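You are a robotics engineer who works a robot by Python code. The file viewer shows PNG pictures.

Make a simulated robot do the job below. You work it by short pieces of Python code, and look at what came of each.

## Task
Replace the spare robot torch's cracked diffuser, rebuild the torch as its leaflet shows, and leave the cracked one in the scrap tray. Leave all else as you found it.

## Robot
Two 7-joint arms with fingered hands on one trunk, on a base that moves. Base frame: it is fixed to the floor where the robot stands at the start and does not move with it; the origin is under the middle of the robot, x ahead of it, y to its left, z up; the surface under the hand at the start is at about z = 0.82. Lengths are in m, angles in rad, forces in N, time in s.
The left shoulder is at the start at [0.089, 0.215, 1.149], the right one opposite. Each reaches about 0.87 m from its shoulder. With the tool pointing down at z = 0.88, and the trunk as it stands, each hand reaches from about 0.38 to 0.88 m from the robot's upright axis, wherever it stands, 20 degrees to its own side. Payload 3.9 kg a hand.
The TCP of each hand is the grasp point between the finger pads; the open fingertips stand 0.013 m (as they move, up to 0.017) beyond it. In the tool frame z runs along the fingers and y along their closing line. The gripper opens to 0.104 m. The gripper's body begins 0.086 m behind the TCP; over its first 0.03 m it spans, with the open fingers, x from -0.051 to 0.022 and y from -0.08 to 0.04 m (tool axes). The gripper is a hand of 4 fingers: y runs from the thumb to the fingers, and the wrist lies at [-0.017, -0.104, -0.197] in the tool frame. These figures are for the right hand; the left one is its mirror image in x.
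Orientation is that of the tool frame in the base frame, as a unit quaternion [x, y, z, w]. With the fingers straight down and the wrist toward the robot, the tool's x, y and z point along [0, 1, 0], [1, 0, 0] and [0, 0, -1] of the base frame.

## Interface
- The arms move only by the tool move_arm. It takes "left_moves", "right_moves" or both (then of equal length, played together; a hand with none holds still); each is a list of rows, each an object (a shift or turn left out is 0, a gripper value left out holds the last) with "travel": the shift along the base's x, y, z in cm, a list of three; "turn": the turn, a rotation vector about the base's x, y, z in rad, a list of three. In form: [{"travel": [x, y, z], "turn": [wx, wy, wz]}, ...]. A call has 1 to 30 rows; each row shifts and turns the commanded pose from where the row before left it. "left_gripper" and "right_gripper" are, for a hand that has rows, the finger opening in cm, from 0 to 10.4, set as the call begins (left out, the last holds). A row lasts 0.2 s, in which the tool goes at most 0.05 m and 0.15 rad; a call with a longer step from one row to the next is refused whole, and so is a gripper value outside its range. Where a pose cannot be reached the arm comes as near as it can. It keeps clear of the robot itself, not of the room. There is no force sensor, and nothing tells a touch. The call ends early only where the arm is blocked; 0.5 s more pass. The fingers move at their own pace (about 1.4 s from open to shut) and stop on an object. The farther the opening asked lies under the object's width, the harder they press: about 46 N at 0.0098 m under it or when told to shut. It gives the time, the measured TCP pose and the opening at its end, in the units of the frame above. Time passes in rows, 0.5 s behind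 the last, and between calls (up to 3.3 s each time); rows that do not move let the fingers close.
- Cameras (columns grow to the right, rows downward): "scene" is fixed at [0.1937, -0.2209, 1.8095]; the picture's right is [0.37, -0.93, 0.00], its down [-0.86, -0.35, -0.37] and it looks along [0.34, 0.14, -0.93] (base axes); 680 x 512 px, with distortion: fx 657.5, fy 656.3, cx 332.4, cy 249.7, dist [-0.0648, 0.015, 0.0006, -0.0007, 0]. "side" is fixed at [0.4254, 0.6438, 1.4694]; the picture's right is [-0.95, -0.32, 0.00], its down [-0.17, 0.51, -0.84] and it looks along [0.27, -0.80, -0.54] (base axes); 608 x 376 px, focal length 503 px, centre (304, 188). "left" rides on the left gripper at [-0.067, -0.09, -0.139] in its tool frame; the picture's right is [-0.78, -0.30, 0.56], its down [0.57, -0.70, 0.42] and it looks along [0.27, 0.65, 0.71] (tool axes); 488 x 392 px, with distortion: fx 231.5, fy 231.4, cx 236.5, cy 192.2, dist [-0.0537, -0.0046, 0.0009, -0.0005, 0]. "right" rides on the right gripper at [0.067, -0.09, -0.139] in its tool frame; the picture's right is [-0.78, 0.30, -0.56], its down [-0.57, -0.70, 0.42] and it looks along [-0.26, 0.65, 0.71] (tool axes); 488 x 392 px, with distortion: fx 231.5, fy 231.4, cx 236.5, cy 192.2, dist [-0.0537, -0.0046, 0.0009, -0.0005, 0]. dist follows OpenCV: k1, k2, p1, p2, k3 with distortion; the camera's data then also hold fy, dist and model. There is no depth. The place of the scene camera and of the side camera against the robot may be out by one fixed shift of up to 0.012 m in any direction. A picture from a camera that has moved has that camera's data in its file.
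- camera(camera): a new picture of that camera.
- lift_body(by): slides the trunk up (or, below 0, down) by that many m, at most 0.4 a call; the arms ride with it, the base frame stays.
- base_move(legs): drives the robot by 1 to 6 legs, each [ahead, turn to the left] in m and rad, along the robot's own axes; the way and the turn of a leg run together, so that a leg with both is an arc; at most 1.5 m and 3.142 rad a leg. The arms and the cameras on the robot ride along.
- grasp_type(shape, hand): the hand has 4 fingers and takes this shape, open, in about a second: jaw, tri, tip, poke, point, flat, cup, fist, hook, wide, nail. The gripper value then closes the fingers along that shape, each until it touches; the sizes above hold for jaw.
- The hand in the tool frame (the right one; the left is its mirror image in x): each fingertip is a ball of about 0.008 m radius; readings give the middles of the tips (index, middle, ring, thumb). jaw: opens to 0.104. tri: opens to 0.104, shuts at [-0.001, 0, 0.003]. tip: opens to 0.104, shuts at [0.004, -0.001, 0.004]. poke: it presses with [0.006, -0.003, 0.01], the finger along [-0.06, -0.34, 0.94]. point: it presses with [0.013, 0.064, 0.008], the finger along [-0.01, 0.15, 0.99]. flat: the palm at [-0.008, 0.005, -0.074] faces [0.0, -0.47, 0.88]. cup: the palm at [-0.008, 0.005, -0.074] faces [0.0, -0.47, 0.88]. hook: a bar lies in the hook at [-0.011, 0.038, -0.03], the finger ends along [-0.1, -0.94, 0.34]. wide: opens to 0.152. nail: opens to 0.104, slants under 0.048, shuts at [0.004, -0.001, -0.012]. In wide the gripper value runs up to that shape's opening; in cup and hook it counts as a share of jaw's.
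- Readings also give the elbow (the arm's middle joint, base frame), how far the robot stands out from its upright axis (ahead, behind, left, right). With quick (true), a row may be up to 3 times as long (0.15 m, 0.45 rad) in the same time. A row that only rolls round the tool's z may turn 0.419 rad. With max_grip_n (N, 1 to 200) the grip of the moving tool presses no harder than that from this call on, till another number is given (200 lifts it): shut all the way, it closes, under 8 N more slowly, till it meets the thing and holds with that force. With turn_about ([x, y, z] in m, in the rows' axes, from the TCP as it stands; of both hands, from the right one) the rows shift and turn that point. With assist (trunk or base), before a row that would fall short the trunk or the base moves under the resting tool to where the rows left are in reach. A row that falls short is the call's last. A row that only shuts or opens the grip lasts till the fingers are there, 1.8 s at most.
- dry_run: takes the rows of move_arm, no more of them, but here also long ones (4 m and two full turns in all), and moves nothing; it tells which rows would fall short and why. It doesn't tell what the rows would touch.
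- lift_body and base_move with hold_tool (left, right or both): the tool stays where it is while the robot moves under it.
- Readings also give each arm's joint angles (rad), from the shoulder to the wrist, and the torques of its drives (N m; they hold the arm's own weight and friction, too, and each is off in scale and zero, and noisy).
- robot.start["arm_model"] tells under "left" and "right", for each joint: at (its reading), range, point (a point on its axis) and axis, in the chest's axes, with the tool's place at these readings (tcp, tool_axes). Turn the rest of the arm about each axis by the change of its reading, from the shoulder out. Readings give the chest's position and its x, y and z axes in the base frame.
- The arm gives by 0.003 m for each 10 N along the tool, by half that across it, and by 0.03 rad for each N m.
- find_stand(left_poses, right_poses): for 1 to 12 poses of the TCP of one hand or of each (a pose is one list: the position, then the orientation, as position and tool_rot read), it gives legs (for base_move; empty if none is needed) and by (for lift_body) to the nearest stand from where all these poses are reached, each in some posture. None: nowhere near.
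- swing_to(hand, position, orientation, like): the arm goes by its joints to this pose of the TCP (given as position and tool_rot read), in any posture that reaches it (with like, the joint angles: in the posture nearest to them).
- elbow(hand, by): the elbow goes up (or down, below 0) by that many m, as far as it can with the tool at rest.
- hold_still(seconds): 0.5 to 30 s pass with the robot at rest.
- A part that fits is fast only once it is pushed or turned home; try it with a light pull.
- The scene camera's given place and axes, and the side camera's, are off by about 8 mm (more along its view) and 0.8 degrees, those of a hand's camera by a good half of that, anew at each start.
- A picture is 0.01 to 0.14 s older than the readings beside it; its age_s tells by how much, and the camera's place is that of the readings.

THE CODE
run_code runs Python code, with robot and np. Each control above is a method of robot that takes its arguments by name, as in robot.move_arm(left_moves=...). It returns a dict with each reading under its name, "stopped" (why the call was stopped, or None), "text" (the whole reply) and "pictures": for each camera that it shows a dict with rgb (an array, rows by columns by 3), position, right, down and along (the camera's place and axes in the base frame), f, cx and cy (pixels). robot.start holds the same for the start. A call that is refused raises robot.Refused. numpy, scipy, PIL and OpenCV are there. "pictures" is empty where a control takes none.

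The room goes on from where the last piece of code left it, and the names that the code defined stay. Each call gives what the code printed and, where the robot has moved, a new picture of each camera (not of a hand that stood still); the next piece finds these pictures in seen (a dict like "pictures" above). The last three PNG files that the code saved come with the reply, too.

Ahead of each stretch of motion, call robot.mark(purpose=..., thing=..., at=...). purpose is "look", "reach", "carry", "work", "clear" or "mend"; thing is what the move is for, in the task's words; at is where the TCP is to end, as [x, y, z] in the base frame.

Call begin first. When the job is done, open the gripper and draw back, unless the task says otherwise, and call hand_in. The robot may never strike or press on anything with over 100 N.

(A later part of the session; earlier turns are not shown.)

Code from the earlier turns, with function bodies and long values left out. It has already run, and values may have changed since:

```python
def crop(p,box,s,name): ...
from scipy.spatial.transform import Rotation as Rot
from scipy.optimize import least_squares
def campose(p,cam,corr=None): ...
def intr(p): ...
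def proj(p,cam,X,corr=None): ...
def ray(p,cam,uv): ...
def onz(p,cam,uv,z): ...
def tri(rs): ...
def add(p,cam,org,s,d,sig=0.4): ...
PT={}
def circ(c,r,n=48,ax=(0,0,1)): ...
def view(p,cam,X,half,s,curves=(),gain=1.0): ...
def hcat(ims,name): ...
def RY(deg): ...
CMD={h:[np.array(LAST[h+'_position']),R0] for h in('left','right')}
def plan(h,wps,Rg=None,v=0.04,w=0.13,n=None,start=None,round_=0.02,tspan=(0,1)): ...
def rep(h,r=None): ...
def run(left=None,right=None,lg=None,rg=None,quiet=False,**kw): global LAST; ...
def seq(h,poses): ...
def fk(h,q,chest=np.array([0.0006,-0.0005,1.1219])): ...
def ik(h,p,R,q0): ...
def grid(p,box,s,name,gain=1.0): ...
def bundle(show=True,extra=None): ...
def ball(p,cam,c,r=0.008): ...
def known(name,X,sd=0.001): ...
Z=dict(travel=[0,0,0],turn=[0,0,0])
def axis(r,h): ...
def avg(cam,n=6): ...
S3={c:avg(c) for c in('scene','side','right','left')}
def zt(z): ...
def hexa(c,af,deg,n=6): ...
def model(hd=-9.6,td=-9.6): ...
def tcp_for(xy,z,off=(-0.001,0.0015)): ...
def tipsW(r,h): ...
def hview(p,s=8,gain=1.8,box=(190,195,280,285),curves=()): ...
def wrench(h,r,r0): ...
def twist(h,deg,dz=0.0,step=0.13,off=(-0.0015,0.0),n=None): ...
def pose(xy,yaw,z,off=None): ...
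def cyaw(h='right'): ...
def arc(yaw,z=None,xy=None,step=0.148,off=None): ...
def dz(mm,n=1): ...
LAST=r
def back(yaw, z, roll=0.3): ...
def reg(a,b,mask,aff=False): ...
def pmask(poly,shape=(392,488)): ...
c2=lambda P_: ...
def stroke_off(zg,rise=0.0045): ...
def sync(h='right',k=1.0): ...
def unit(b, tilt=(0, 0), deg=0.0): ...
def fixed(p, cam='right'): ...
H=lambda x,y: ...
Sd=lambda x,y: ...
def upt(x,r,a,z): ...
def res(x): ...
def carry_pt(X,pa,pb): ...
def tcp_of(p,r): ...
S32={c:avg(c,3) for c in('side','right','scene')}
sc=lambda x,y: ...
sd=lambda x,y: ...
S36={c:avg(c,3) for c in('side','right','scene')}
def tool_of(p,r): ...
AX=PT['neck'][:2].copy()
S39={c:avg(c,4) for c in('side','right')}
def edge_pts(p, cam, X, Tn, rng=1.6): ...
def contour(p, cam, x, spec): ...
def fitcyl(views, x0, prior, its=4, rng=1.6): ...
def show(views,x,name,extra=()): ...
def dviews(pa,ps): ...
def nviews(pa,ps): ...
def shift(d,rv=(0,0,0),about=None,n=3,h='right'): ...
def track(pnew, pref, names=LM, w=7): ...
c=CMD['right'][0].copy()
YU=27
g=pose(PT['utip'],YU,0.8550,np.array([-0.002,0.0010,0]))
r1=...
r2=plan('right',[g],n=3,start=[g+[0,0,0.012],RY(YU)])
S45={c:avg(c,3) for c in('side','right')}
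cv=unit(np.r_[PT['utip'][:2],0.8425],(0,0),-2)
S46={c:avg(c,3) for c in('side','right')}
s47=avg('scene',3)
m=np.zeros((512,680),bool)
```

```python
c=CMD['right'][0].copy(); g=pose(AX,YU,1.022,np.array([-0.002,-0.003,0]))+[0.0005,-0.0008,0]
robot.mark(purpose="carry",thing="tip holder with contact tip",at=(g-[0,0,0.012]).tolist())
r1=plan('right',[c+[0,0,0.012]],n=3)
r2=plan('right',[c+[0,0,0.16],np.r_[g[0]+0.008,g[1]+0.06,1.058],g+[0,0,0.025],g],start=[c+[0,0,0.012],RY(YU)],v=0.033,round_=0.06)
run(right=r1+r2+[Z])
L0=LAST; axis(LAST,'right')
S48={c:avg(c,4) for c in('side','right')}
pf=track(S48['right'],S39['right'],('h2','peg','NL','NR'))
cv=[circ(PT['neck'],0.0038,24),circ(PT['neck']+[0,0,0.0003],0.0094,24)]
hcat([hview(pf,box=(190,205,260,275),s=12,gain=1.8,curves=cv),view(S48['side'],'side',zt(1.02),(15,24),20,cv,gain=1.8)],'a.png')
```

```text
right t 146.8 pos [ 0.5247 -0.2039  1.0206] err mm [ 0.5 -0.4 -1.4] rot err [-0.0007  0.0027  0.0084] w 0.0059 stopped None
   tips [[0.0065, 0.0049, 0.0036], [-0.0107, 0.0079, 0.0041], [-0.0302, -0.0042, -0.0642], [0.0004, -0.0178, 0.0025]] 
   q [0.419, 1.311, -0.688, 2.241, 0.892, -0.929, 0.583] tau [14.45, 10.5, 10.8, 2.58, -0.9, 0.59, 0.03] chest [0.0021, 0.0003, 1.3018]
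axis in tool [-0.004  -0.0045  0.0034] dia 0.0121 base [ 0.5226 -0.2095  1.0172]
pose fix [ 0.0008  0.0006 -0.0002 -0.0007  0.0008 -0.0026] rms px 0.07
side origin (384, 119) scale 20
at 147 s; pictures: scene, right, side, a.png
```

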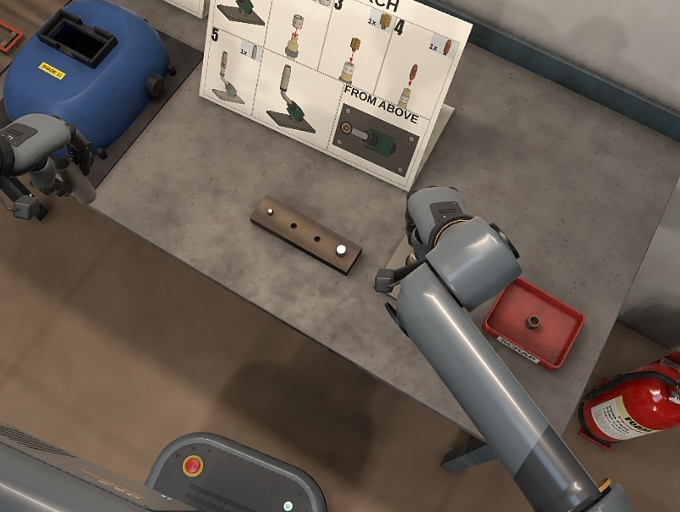

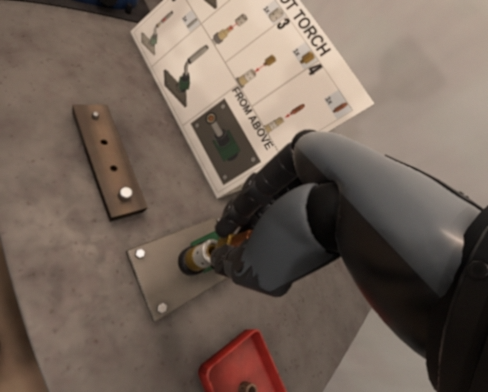

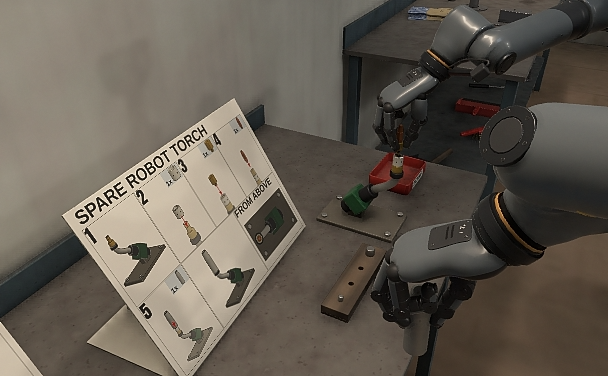

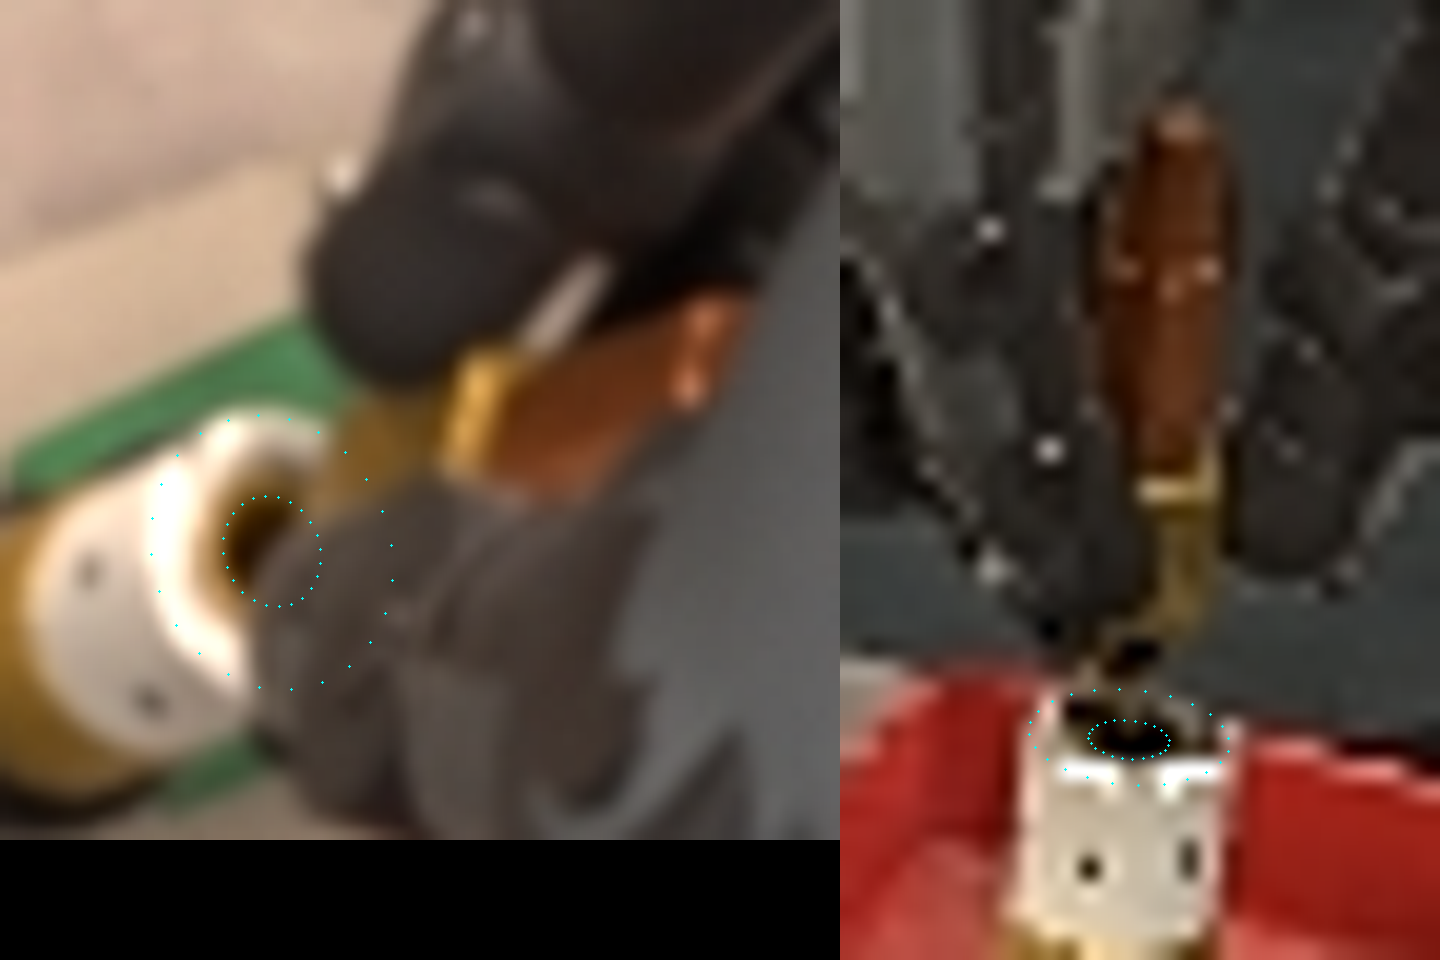

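```python
def hv(af,deg,k,z): a=np.radians(deg+30+60*k); return np.array([af/np.sqrt(3)*np.cos(a),af/np.sqrt(3)*np.sin(a),z])
_contour=contour
def contour(p,cam,x,spec):
    A=[];B=[]; R=Rot.from_rotvec([x[3],x[4],0])
    rest=[s for s in spec if s[0]!='l']
    if rest: a,b=_contour(p,cam,x,rest); A.append(a);B.append(b)
    for it in spec:
        if it[0]=='l':
            _,P0,P1,u0,u1,n=it; u=np.linspace(u0,u1,n)[:,None]
            A.append(x[:3]+R.apply(P0+(P1-P0)*u)); B.append(x[:3]+R.apply(P0+(P1-P0)*(u+0.01)))
    return np.concatenate(A),np.concatenate(B)
# x: base(3) lean(2) yaw, holder af, holder h, tip af, tip hex top, total h, top r
def E(x,part,k0,z0,k1,z1,u0=0.2,u1=0.8,n=4):
    af=x[6] if part=='h' else x[8]; zz={'0':0,'h':x[7],'s':x[9]}
    return ('l',hv(af,x[5]*100,k0,zz[z0]),hv(af,x[5]*100,k1,zz[z1]),u0,u1,n)
pa36=fixed(S36['right'])
print('camera azimuths',[np.degrees(np.arctan2(*(campose(p,c)[0]-PT['utip'])[1::-1])).round(0) for p,c in((pa36,'right'),(S45['right'],'right'),(S32['scene'],'scene'),(S32['side'],'side'))])
V=[(pa36,'right',lambda x:[E(x,'h',0,'0',1,'0'),E(x,'h',1,'0',2,'0'),E(x,'h',2,'0',3,'0'),E(x,'h',0,'h',1,'h'),E(x,'h',1,'h',2,'h'),E(x,'h',0,'0',0,'h'),E(x,'h',3,'0',3,'h'),
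      E(x,'t',1,'h',2,'h'),E(x,'t',0,'h',0,'s',.4,.9),E(x,'t',3,'h',3,'s',.4,.9),('c',x[11],x[10],0,340),('s',0.0055,x[9]+0.003,x[11]+0.0006,x[10]-0.002,1),('s',0.0055,x[9]+0.003,x[11]+0.0006,x[10]-0.002,-1)],0.3),
   (S32['scene'],'scene',lambda x:[E(x,'h',2,'0',3,'0'),E(x,'h',3,'0',4,'0'),E(x,'h',2,'h',3,'h'),E(x,'h',3,'h',4,'h'),('c',x[11],x[10],0,340)],0.3),
   (S32['side'],'side',lambda x:[E(x,'h',0,'0',1,'0'),E(x,'h',1,'0',2,'0'),E(x,'h',0,'0',0,'h'),('c',x[11],x[10],0,340)],0.4)]
xu0=fitcyl(V,np.r_[PT['utip'][:2],0.8422,0,0,-0.02,0.016,0.0155,0.0115,0.034,0.048,0.0033],np.array([.001,.001,.001,.002,.002,.1,.001,.001,.001,.001,.001,.001]),its=6)
show(V,xu0,'a.png')
```

```text
camera azimuths [np.float64(126.0), np.float64(170.0), np.float64(-154.0), np.float64(100.0)]
Traceback (most recent call last):
  File "code70", line 23, in <module>
    xu0=fitcyl(V,np.r_[PT['utip'][:2],0.8422,0,0,-0.02,0.016,0.0155,0.0115,0.034,0.048,0.0033],np.array([.001,.001,.001,.002,.002,.1,.001,.001,.001,.001,.001,.001]),its=6)
  File "code59", line 33, in fitcyl
    s=least_squares(res,x,x_scale=np.minimum(prior,1e-2),loss='soft_l1'); x=s.x
  File "code59", line 32, in res
    def res(y): return np.concatenate([((proj(p,c,contour(p,c,y,f(y))[0])-e[0])*e[1]).sum(1)/sg for (p,c,f,sg),e in zip(views,E)]+[(y-x0)/prior])
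                                         ~~~~~~~~~~~~~~~~~~~~~~~~~~~~~~~~^~~~~
ValueError: operands could not be broadcast together with shapes (77,2) (79,2)
at 147 s; pictures: none, as the robot has not moved
```

```python
def _contour(p,cam,x,spec):
    R=Rot.from_rotvec([x[3],x[4],0]); cpos=R.inv().apply(campose(p,cam)[0]-x[:3]); az=np.arctan2(cpos[1],cpos[0]); D=np.hypot(*cpos[:2]); A=[];B=[]
    for it in spec:
        if it[0]=='c':
            _,r,z,a0,a1=it; a=az+np.radians(np.linspace(a0,a1,max(2,int(abs(a1-a0)/(12 if r>0.005 or True else 30))+1)))
            A.append(np.c_[r*np.cos(a),r*np.sin(a),0*a+z]); B.append(np.c_[r*np.cos(a+.01),r*np.sin(a+.01),0*a+z])
        else:
            _,r0,z0,r1,z1,sd_=it[:6]; u=np.linspace(0,1,it[6] if len(it)>6 else max(2,int(abs(z1-z0)/0.002)+1))
            for L,uu in((A,u),(B,u+0.01)):
                r=r0+(r1-r0)*uu; a=az+sd_*np.arccos(r/D); L.append(np.c_[r*np.cos(a),r*np.sin(a),z0+(z1-z0)*uu])
    return x[:3]+R.apply(np.concatenate(A)),x[:3]+R.apply(np.concatenate(B))
cone=lambda x,s:('s',x[12],x[9]+0.003,x[13],x[10]-0.002,s,5)
V=[(pa36,'right',lambda x:[E(x,'h',0,'0',1,'0'),E(x,'h',1,'0',2,'0'),E(x,'h',2,'0',3,'0'),E(x,'h',0,'h',1,'h'),E(x,'h',1,'h',2,'h'),E(x,'h',0,'0',0,'h'),E(x,'h',3,'0',3,'h'),
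      E(x,'t',1,'h',2,'h'),E(x,'t',0,'h',0,'s',.4,.9),E(x,'t',3,'h',3,'s',.4,.9),('c',x[11],x[10],0,340),cone(x,1),cone(x,-1)],0.3),
   (S32['scene'],'scene',lambda x:[E(x,'h',2,'0',3,'0'),E(x,'h',3,'0',4,'0'),E(x,'h',2,'h',3,'h'),E(x,'h',3,'h',4,'h'),('c',x[11],x[10],0,340)],0.4),
   (S32['side'],'side',lambda x:[E(x,'h',0,'0',1,'0'),E(x,'h',1,'0',2,'0'),E(x,'h',0,'0',0,'h'),('c',x[11],x[10],0,340)],0.5)]
xu0=fitcyl(V,np.r_[PT['utip'][:2],0.8422,0,0,-0.02,0.016,0.0155,0.0115,0.034,0.048,0.0033,0.0055,0.004],np.array([.001,.001,.001,.002,.002,.1]+[.001]*8),its=6)
show(V,xu0,'a.png')
```

```text
fit [ 0.5505 -0.0442  0.8418  0.0005 -0.0065  0.023   0.0156  0.015   0.011   0.034   0.0482  0.0033  0.0057  0.0042] sd [0.0001 0.0001 0.0003 0.002  0.0029 0.0181 0.0001 0.0003 0.0002 0.001  0.0003 0.0001 0.0002 0.0001] rms 0.83
right origin (250, 311) scale 10
scene origin (301, 215) scale 20
side origin (342, 234) scale 17
at 147 s; pictures: a.png
```

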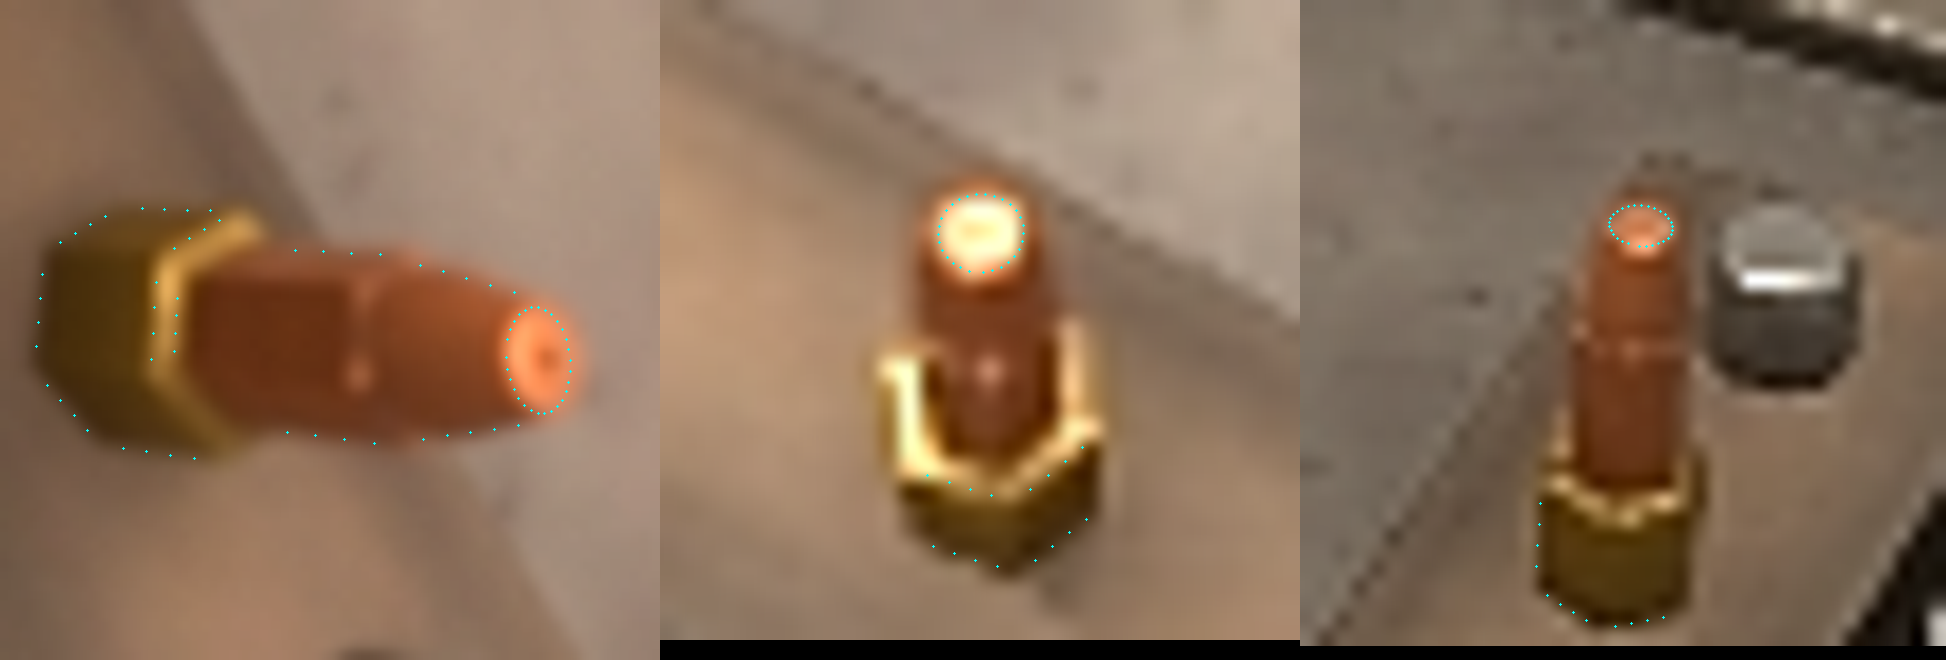

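```python
def loc(x,P_): return x[:3]+Rot.from_rotvec([x[3],x[4],0]).apply(P_)
s=least_squares(lambda y:np.r_[proj(pa36,'right',loc(xu0,hv(y[0],2.3,2,y[1])))-(np.array([357,372])/10+[250,311]-.5),proj(pa36,'right',loc(xu0,hv(y[0],2.3,1,y[1])))-(np.array([365,290])/10+[250,311]-.5),(y[0]-0.0105)/0.001],[0.0105,0.034],x_scale=1e-3)
HLA,HLZ=s.x; print('highlight',s.x,s.fun)
def fitcyl(views,x0,prior,its=4,rng=1.6,pts=None):
    x=np.array(x0,float); x0=x.copy()
    if pts: x=least_squares(lambda y:np.r_[pts(y),(y-x0)/prior],x,x_scale=np.minimum(prior,1e-2)).x
    for it in range(its):
        Es=[edge_pts(p,c,*contour(p,c,x,f(x)),rng=rng if it<2 else 1.0) for p,c,f,_ in views]
        def res(y): return np.concatenate([((proj(p,c,contour(p,c,y,f(y))[0])-e[0])*e[1]).sum(1)/sg for (p,c,f,sg),e in zip(views,Es)]+[(y-x0)/prior]+([pts(y)] if pts else []))
        s=least_squares(res,x,x_scale=np.minimum(prior,1e-2),loss='soft_l1'); x=s.x
    print('fit',x[:6],'sd',np.sqrt(np.diag(np.linalg.inv(s.jac.T@s.jac)))[:6],'rms',np.sqrt(np.mean(s.fun**2)).round(2))
    return x
def uviews(ph,ps): return [(ph,'right',lambda x:[E(x,'h',1,'0',2,'0',.15,.7),E(x,'h',1,'h',2,'h',.2,.8,5),E(x,'t',1,'h',2,'h'),E(x,'t',1,'h',1,'s',.45,.95,6),E(x,'h',1,'0',1,'h',.05,.3,2)],0.3),
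   (ps,'side',lambda x:[cone(x,1),cone(x,-1),E(x,'t',3,'h',3,'s',.4,.9),E(x,'t',0,'h',0,'s',.5,.9,3),('c',x[11]+0.0005,x[10],140,220)],0.4)]
Hh=lambda x,y:np.array([190+x/12-.5,205+y/12-.5]); Ss=lambda x,y:np.array([384+(x-840)/20-.5,119+y/20-.5])
def pts(y): return np.r_[(proj(pf,'right',loc(y,hv(HLA,y[5]*100,2,HLZ)))-Hh(688,385))/0.3,(proj(pf,'right',loc(y,hv(HLA,y[5]*100,1,HLZ)))-Hh(705,315))/0.4,
    (proj(pf,'right',loc(y,hv(0.0135,y[5]*100,1,0.015)))-Hh(483,368))/0.7,
    (proj(S48['side'],'side',loc(y,[0,0,xu0[10]]))-Ss(1181,124))/0.3,(proj(S48['side'],'side',loc(y,[0,0,-0.004]))-Ss(1130,660))/np.array([0.5,1.0])]
V=uviews(pf,S48['side']); PRI=np.array([.004,.004,.004,.08,.08,.15]+[1e-5]*8)
xu=fitcyl(V,np.r_[0.5225,-0.2075,1.008,0,0,0.0,xu0[6:]],PRI,its=6,pts=pts); print(pts(xu).round(1))
print('stub end',loc(xu,[0,0,-0.005]),'neck',PT['neck'])
show(V,xu,'a.png',[np.array([loc(xu,q)for q in circ([0,0,-0.005],0.0035,16)])])
```

```text
highlight [0.0102 0.0355] [ 0.151   1.4109 -0.3343  0.598  -0.2704]
fit [ 0.5235 -0.2086  1.0087  0.0292  0.0042  0.0382] sd [0.0004 0.0003 0.0003 0.0097 0.012  0.0222] rms 1.14
[-0.3  1.7  0.6 -3.7 -0.1 -0.4 -0.3 -0.6 -0.3 -1.7]
stub end [ 0.5235 -0.2085  1.0037] neck [ 0.5219 -0.2058  0.9941]
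right origin (207, 216) scale 15
side origin (387, 116) scale 25
at 147 s; pictures: a.png
```

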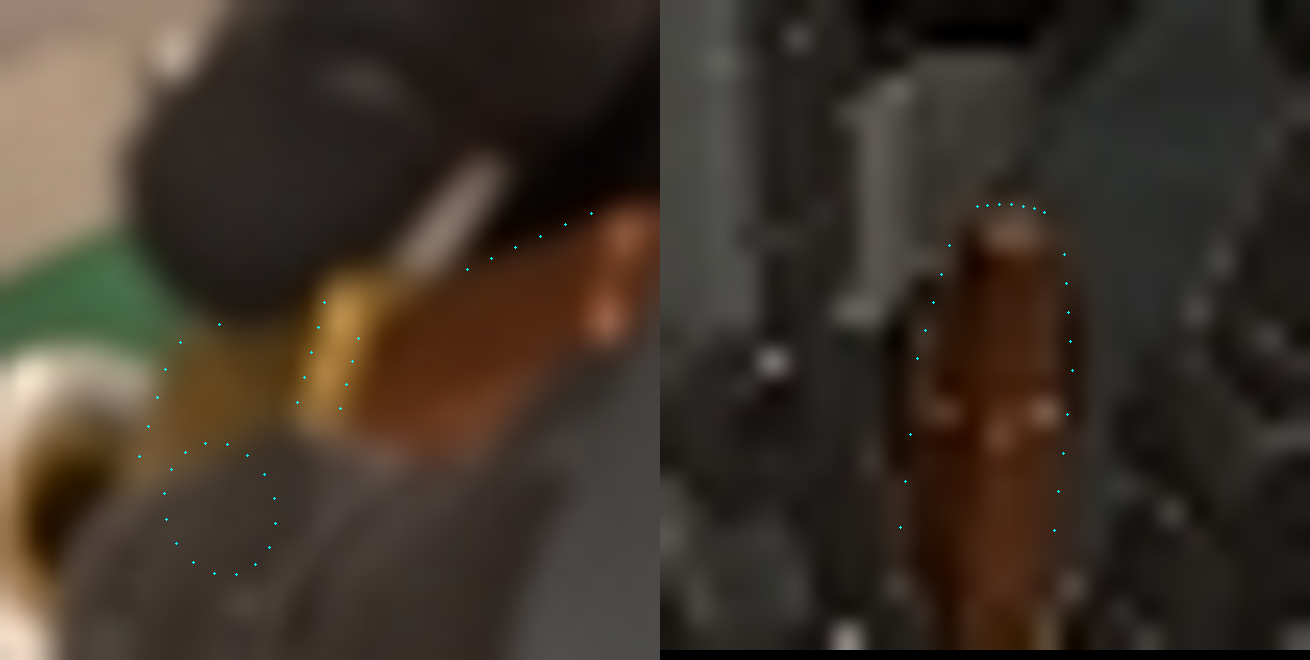

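```python
ST=loc(xu,[0,0,-0.005])
run(right=shift([-0.0016,0.0026,-0.0062],[-0.025,-0.003,0],ST)+[Z])
L1=LAST
S49={c:avg(c,4) for c in('side','right')}
LM4=('h2','peg','NL','NR')
pg=track(S49['right'],S39['right'],LM4)
def carry_x(x,pa,pb):
    y=x.copy(); y[:3]=carry_pt(x[:3],pa,pb); D=Rot.from_matrix(campose(pb,'right')[1]@campose(pa,'right')[1].T); a=D.apply(Rot.from_rotvec([x[3],x[4],0]).apply([0,0,1])); y[3],y[4]=-a[1],a[0]; y[5]+=np.degrees(D.as_rotvec()[2])/100; return y
x1=carry_x(xu,pf,pg); print('by hand pose',x1[:6],'stub',loc(x1,[0,0,-0.005]))
V=uviews(pg,S49['side']); xu1=fitcyl(V,x1,np.array([.002,.002,.002,.02,.02,.05]+[1e-5]*8),its=5); print('stub',loc(xu1,[0,0,-0.005]))
cv=[circ(PT['neck'],0.0038,24),np.array([loc(x1,q)for q in circ([0,0,-0.005],0.0035,16)])]
hcat([hview(pg,box=(190,205,260,275),s=12,gain=1.8,curves=cv),view(S49['side'],'side',zt(1.02),(15,24),20,cv,gain=1.8)],'a.png')
```

```text
right t 148.1 pos [ 0.5237 -0.2021  1.0152] err mm [ 1.2 -1.7 -0.5] rot err [ 0.0002 -0.0029  0.0057] w 0.0061 stopped None
   tips [[0.0065, 0.0049, 0.0036], [-0.0109, 0.0091, 0.0037], [-0.0302, -0.0042, -0.0642], [-0.0008, -0.0156, 0.0016]] 
   q [0.417, 1.293, -0.707, 2.246, 0.838, -0.946, 0.602] tau [13.69, 10.37, 10.74, 2.54, -0.92, 0.7, -0.03] chest [0.0017, 0.0001, 1.3018]
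pose fix [ 0.0001 -0.0001 -0.0006  0.001  -0.0012 -0.0015] rms px 0.07
by hand pose [ 0.5223 -0.2064  1.0025  0.0122 -0.0005  0.0383] stub [ 0.5223 -0.2063  0.9975]
fit [ 0.5208 -0.205   1.0038  0.0691  0.053   0.0751] sd [0.0006 0.0003 0.0004 0.0094 0.0206 0.0277] rms 1.37
stub [ 0.5205 -0.2046  0.9989]
side origin (384, 119) scale 20
at 148 s; pictures: scene, right, side, a.png
```

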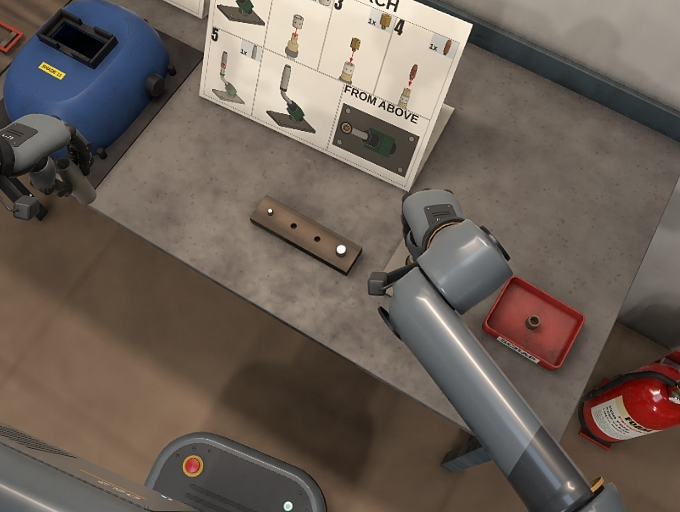

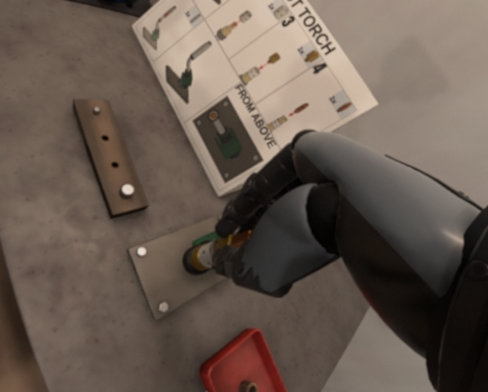

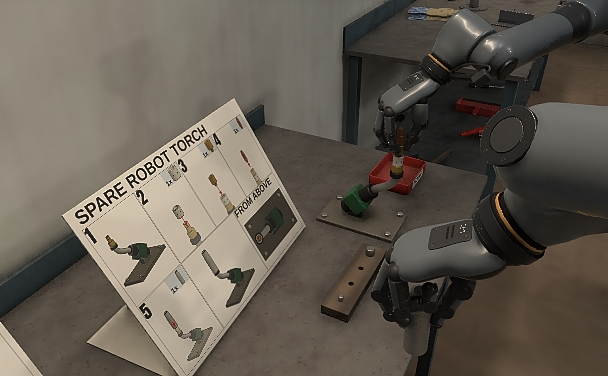

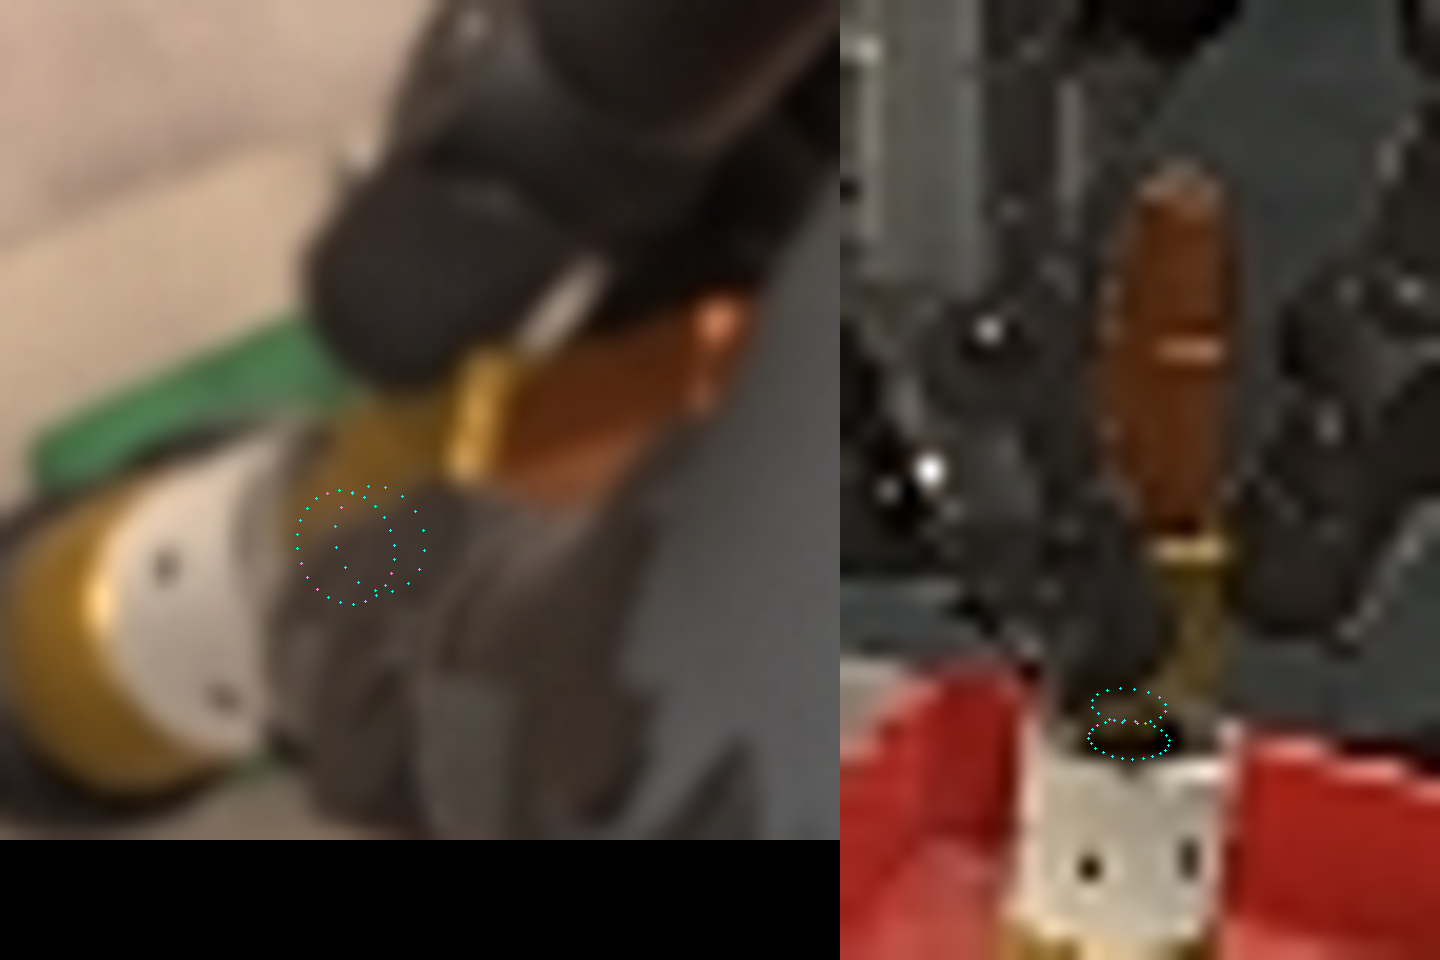

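```python
def pts2(y): return np.r_[(proj(pg,'right',loc(y,hv(HLA,y[5]*100,2,HLZ)))-Hh(703,396))/0.4,(proj(pg,'right',loc(y,hv(HLA,y[5]*100,1,HLZ)))-Hh(718,318))/0.5,
    (proj(pg,'right',loc(y,hv(0.0135,y[5]*100,1,0.015)))-Hh(487,372))/0.7,
    (proj(S49['side'],'side',loc(y,[0,0,xu0[10]]))-Ss(1180,186))/0.3]
V=uviews(pg,S49['side']); xu1=fitcyl(V,x1,PRI,its=6,pts=pts2); print(pts2(xu1).round(1)); print('stub',loc(xu1,[0,0,-0.005]))
show(V,xu1,'a.png')
hcat([hview(p,box=(208,220,256,258),s=16,gain=2.4) for p in(pf,pg)],'b.png')
hcat([view(s['side'],'side',zt(1.025),(11,19),26,gain=2.6) for s in(S48,S49)],'c.png')
print('in-hand shift: rim',reg(pf,pg,pmask([(226,233),(234,233),(233,243),(225,243)])),'shoulder',reg(pf,pg,pmask([(243,228),(251,228),(250,240),(243,240)])),'index',reg(pf,pg,pmask([(213,218),(235,215),(232,232),(216,234)])))
```

```text
fit [ 0.5211 -0.2052  1.0036  0.0611  0.0391  0.0824] sd [0.0005 0.0003 0.0003 0.009  0.0153 0.0254] rms 1.26
[ 1.8  0.6  1.3 -2.8 -0.8 -1.2 -0.3 -0.8]
stub [ 0.521  -0.2048  0.9986]
right origin (206, 215) scale 14
side origin (387, 119) scale 25
side origin (388, 122) scale 26
side origin (388, 122) scale 26
in-hand shift: rim [0.3357 0.0047] shoulder [ 1.0323 -0.1158] index [0.0025 0.1338]
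at 148 s; pictures: a.png, b.png, c.png
```

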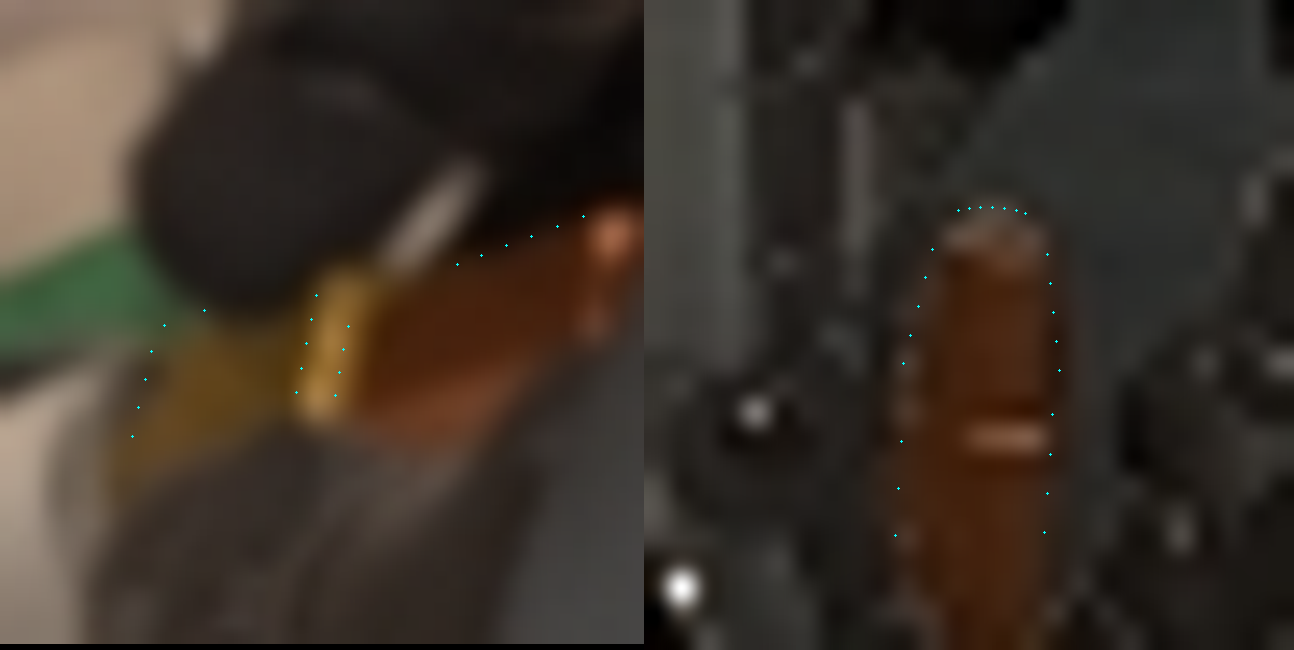

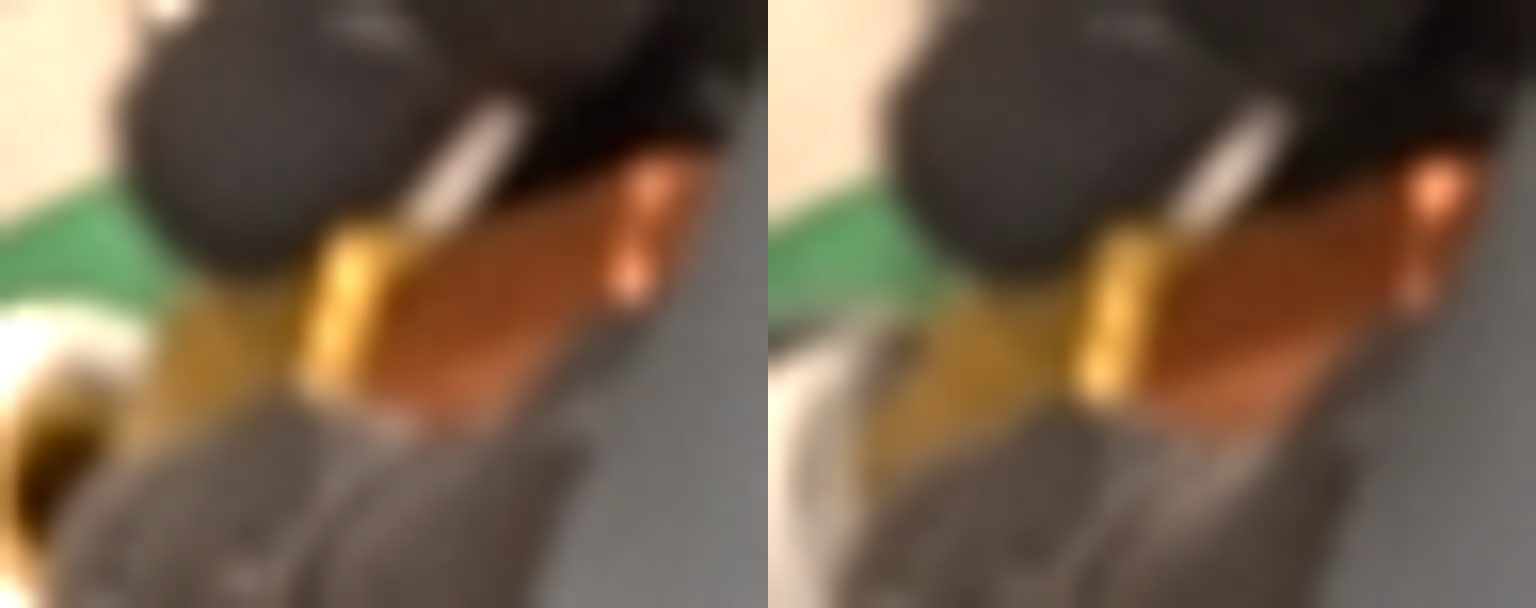

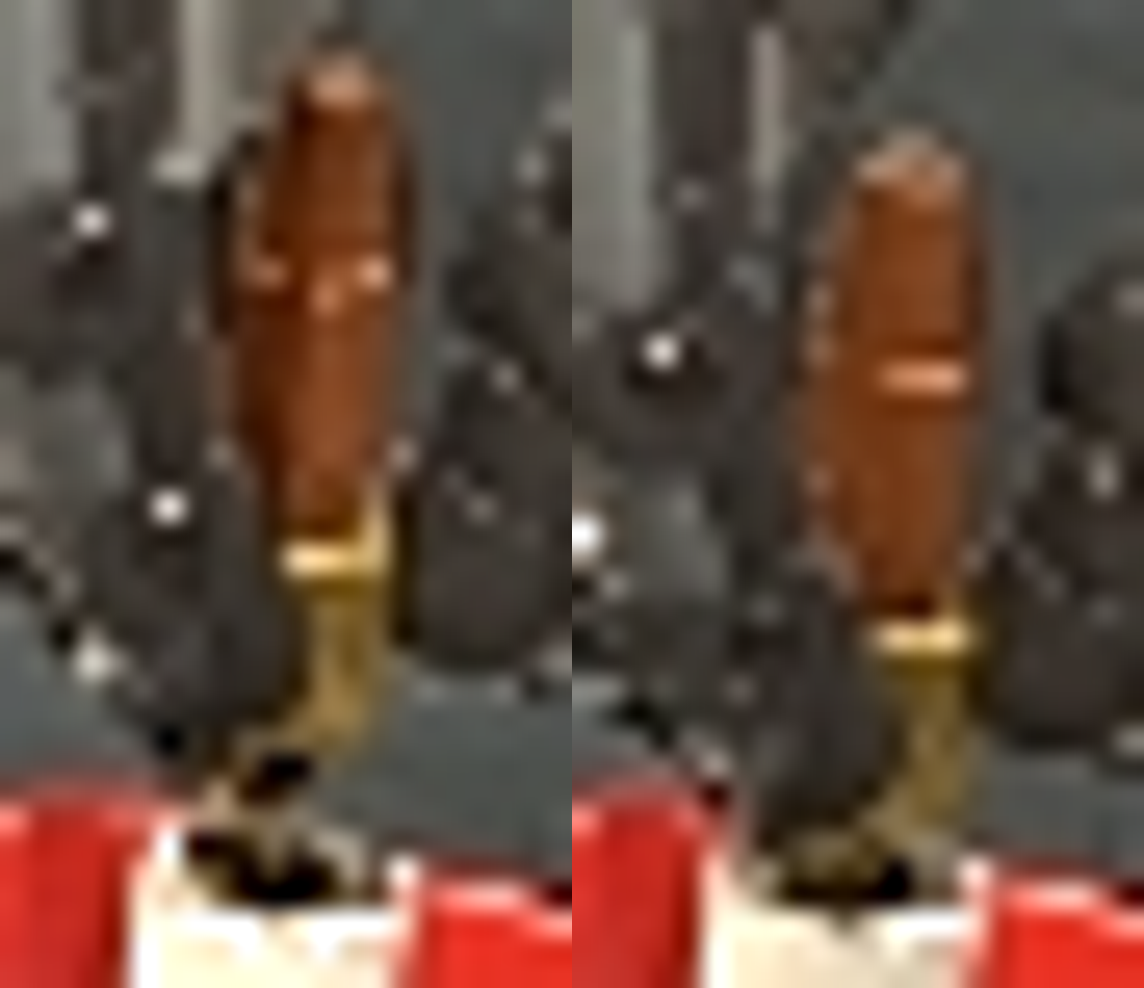

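```python
run(right=shift([0.0,0.0003,-0.004],[-0.006,-0.012,0],np.array([0.5219,-0.206,0.997]),n=4))
L2=LAST; wrench('right',L2,L1)
S50={c:avg(c,4) for c in('side','right')}
ph=track(S50['right'],S39['right'],LM4)
x2=carry_x(x1,pg,ph); print('by hand pose',x2[:6],'stub',loc(x2,[0,0,-0.005]))
def inhand(a,b): print('in-hand shift: rim',reg(a,b,pmask([(226,233),(234,233),(233,243),(225,243)])),'shoulder',reg(a,b,pmask([(243,228),(251,228),(250,240),(243,240)])),'index',reg(a,b,pmask([(213,218),(235,215),(232,232),(216,234)])))
inhand(pg,ph)
hcat([hview(p,box=(196,220,256,270),s=12,gain=2.2) for p in(pg,ph)],'b.png')
hcat([view(s['side'],'side',zt(1.02),(11,21),22,gain=2.4) for s in(S49,S50,S3)],'c.png')
```

```text
right t 149.1 pos [ 0.5216 -0.2006  1.0116] err mm [-0.7 -0.6 -0.1] rot err [-0.0003  0.0061  0.0057] w 0.0058 stopped None
   tips [[0.0065, 0.0049, 0.0036], [-0.0109, 0.0091, 0.0037], [-0.0302, -0.0042, -0.0642], [-0.0014, -0.0158, 0.0028]] 
   q [0.429, 1.299, -0.735, 2.246, 0.815, -0.937, 0.618] tau [14.51, 10.21, 10.56, 2.5, -0.79, 0.58, -0.04] chest [0.0015, 0.0001, 1.302]
force by hand on thing [-0.9 -0.3  0.3] dtau [ 0.82 -0.16 -0.18 -0.04  0.13 -0.12 -0.01]
pose fix [ 0.001   0.0007  0.0001 -0.0007  0.0015 -0.0023] rms px 0.07
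by hand pose [ 0.521  -0.2052  0.9998  0.002  -0.0088  0.0376] stub [ 0.521  -0.2052  0.9948]
in-hand shift: rim [0.0112 0.0857] shoulder [-0.5803 -0.8677] index [-0.0512  0.2487]
side origin (388, 122) scale 22
side origin (388, 122) scale 22
side origin (388, 122) scale 22
at 149 s; pictures: scene, right, side, b.png, c.png
```

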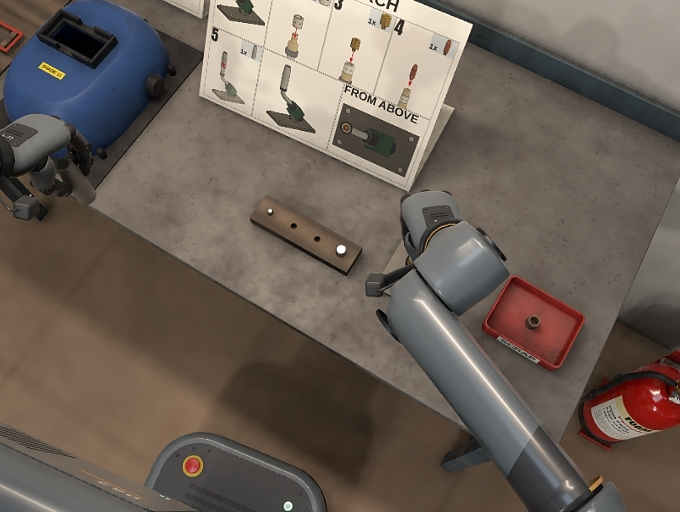

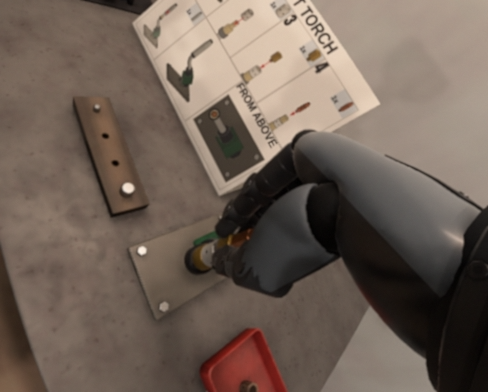

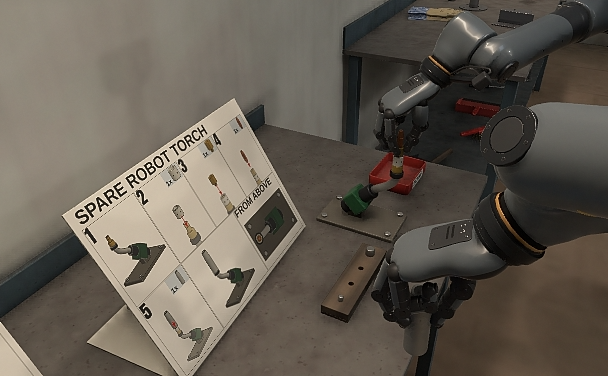

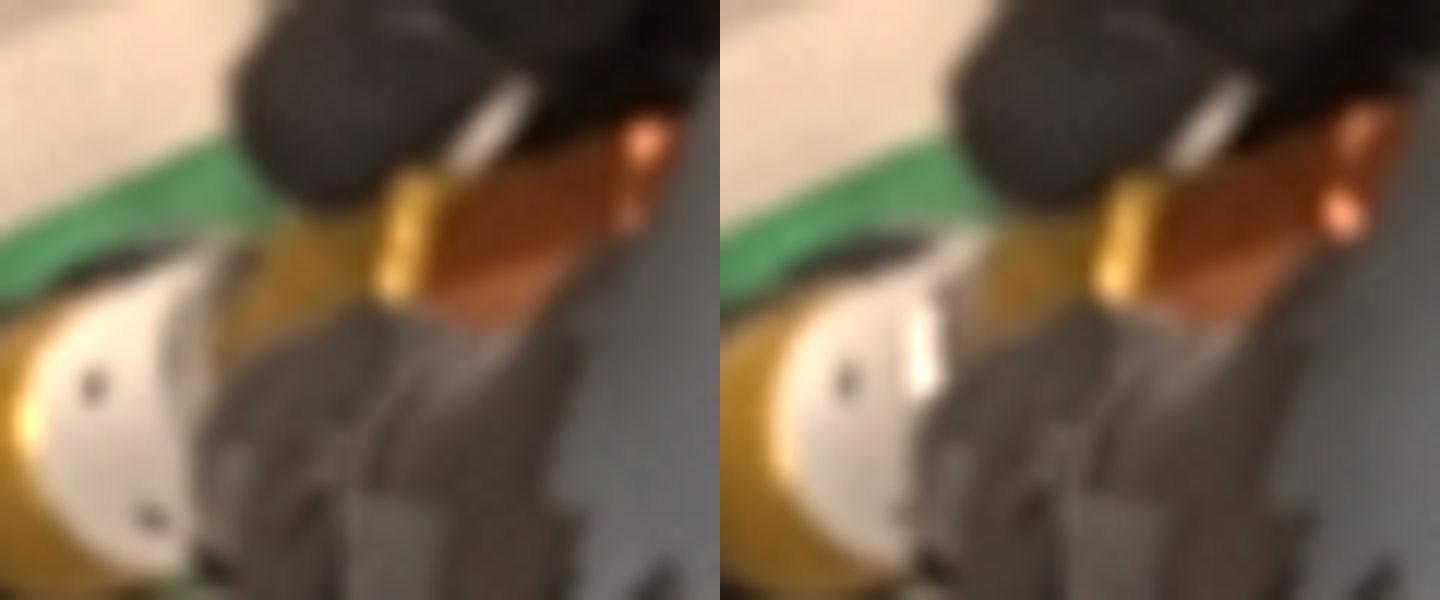

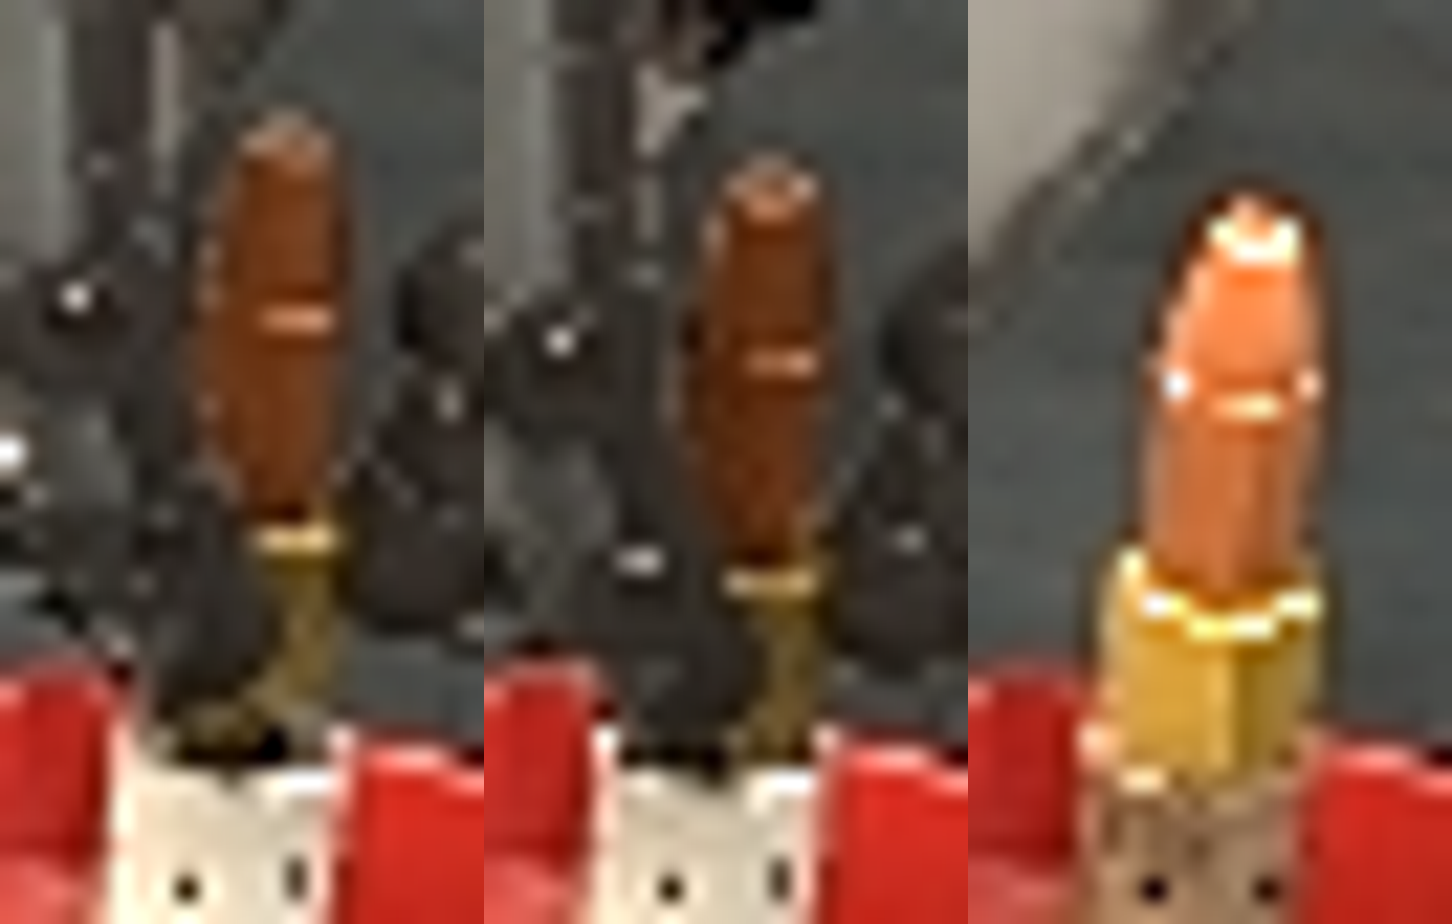

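```python
run(right=shift([0.0004,-0.0003,-0.003],n=3))
L3=LAST; wrench('right',L3,L1)
S51={c:avg(c,4) for c in('side','right')}
pi_=track(S51['right'],S39['right'],LM4)
x3=carry_x(x1,pg,pi_); print('by hand pose',x3[:6])
inhand(pg,pi_)
hcat([hview(p,box=(196,220,256,270),s=12,gain=2.2) for p in(ph,pi_)],'b.png')
hcat([view(s['side'],'side',zt(1.02),(11,21),22,gain=2.4) for s in(S50,S51,S3)],'c.png')
```

```text
right t 150.1 pos [ 0.5223 -0.1996  1.0113] err mm [-0.4  0.7  2.6] rot err [-0.0003  0.0061  0.0057] w 0.0054 stopped None
   tips [[0.0065, 0.0049, 0.0036], [-0.0112, 0.0083, 0.0041], [-0.0302, -0.0042, -0.0642], [-0.0003, -0.0152, 0.0024]] 
   q [0.429, 1.295, -0.737, 2.243, 0.812, -0.937, 0.618] tau [11.46, 10.05, 9.29, 2.22, -0.68, 0.51, 0.01] chest [-0.0002, 0.0006, 1.3026]
force by hand on thing [ 0.6  0.5 -3.7] dtau [-2.23 -0.32 -1.45 -0.32  0.24 -0.19  0.04]
pose fix [ 0.0006  0.0003 -0.0005 -0.0005  0.0001 -0.001 ] rms px 0.06
by hand pose [ 0.5216 -0.2052  0.9987  0.0025 -0.0073  0.0381]
in-hand shift: rim [ 0.7273 -0.0028] shoulder [ 0.1654 -0.7748] index [-0.245   0.8714]
side origin (388, 122) scale 22
side origin (388, 122) scale 22
side origin (388, 122) scale 22
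at 150 s; pictures: scene, side, b.png, c.png
```

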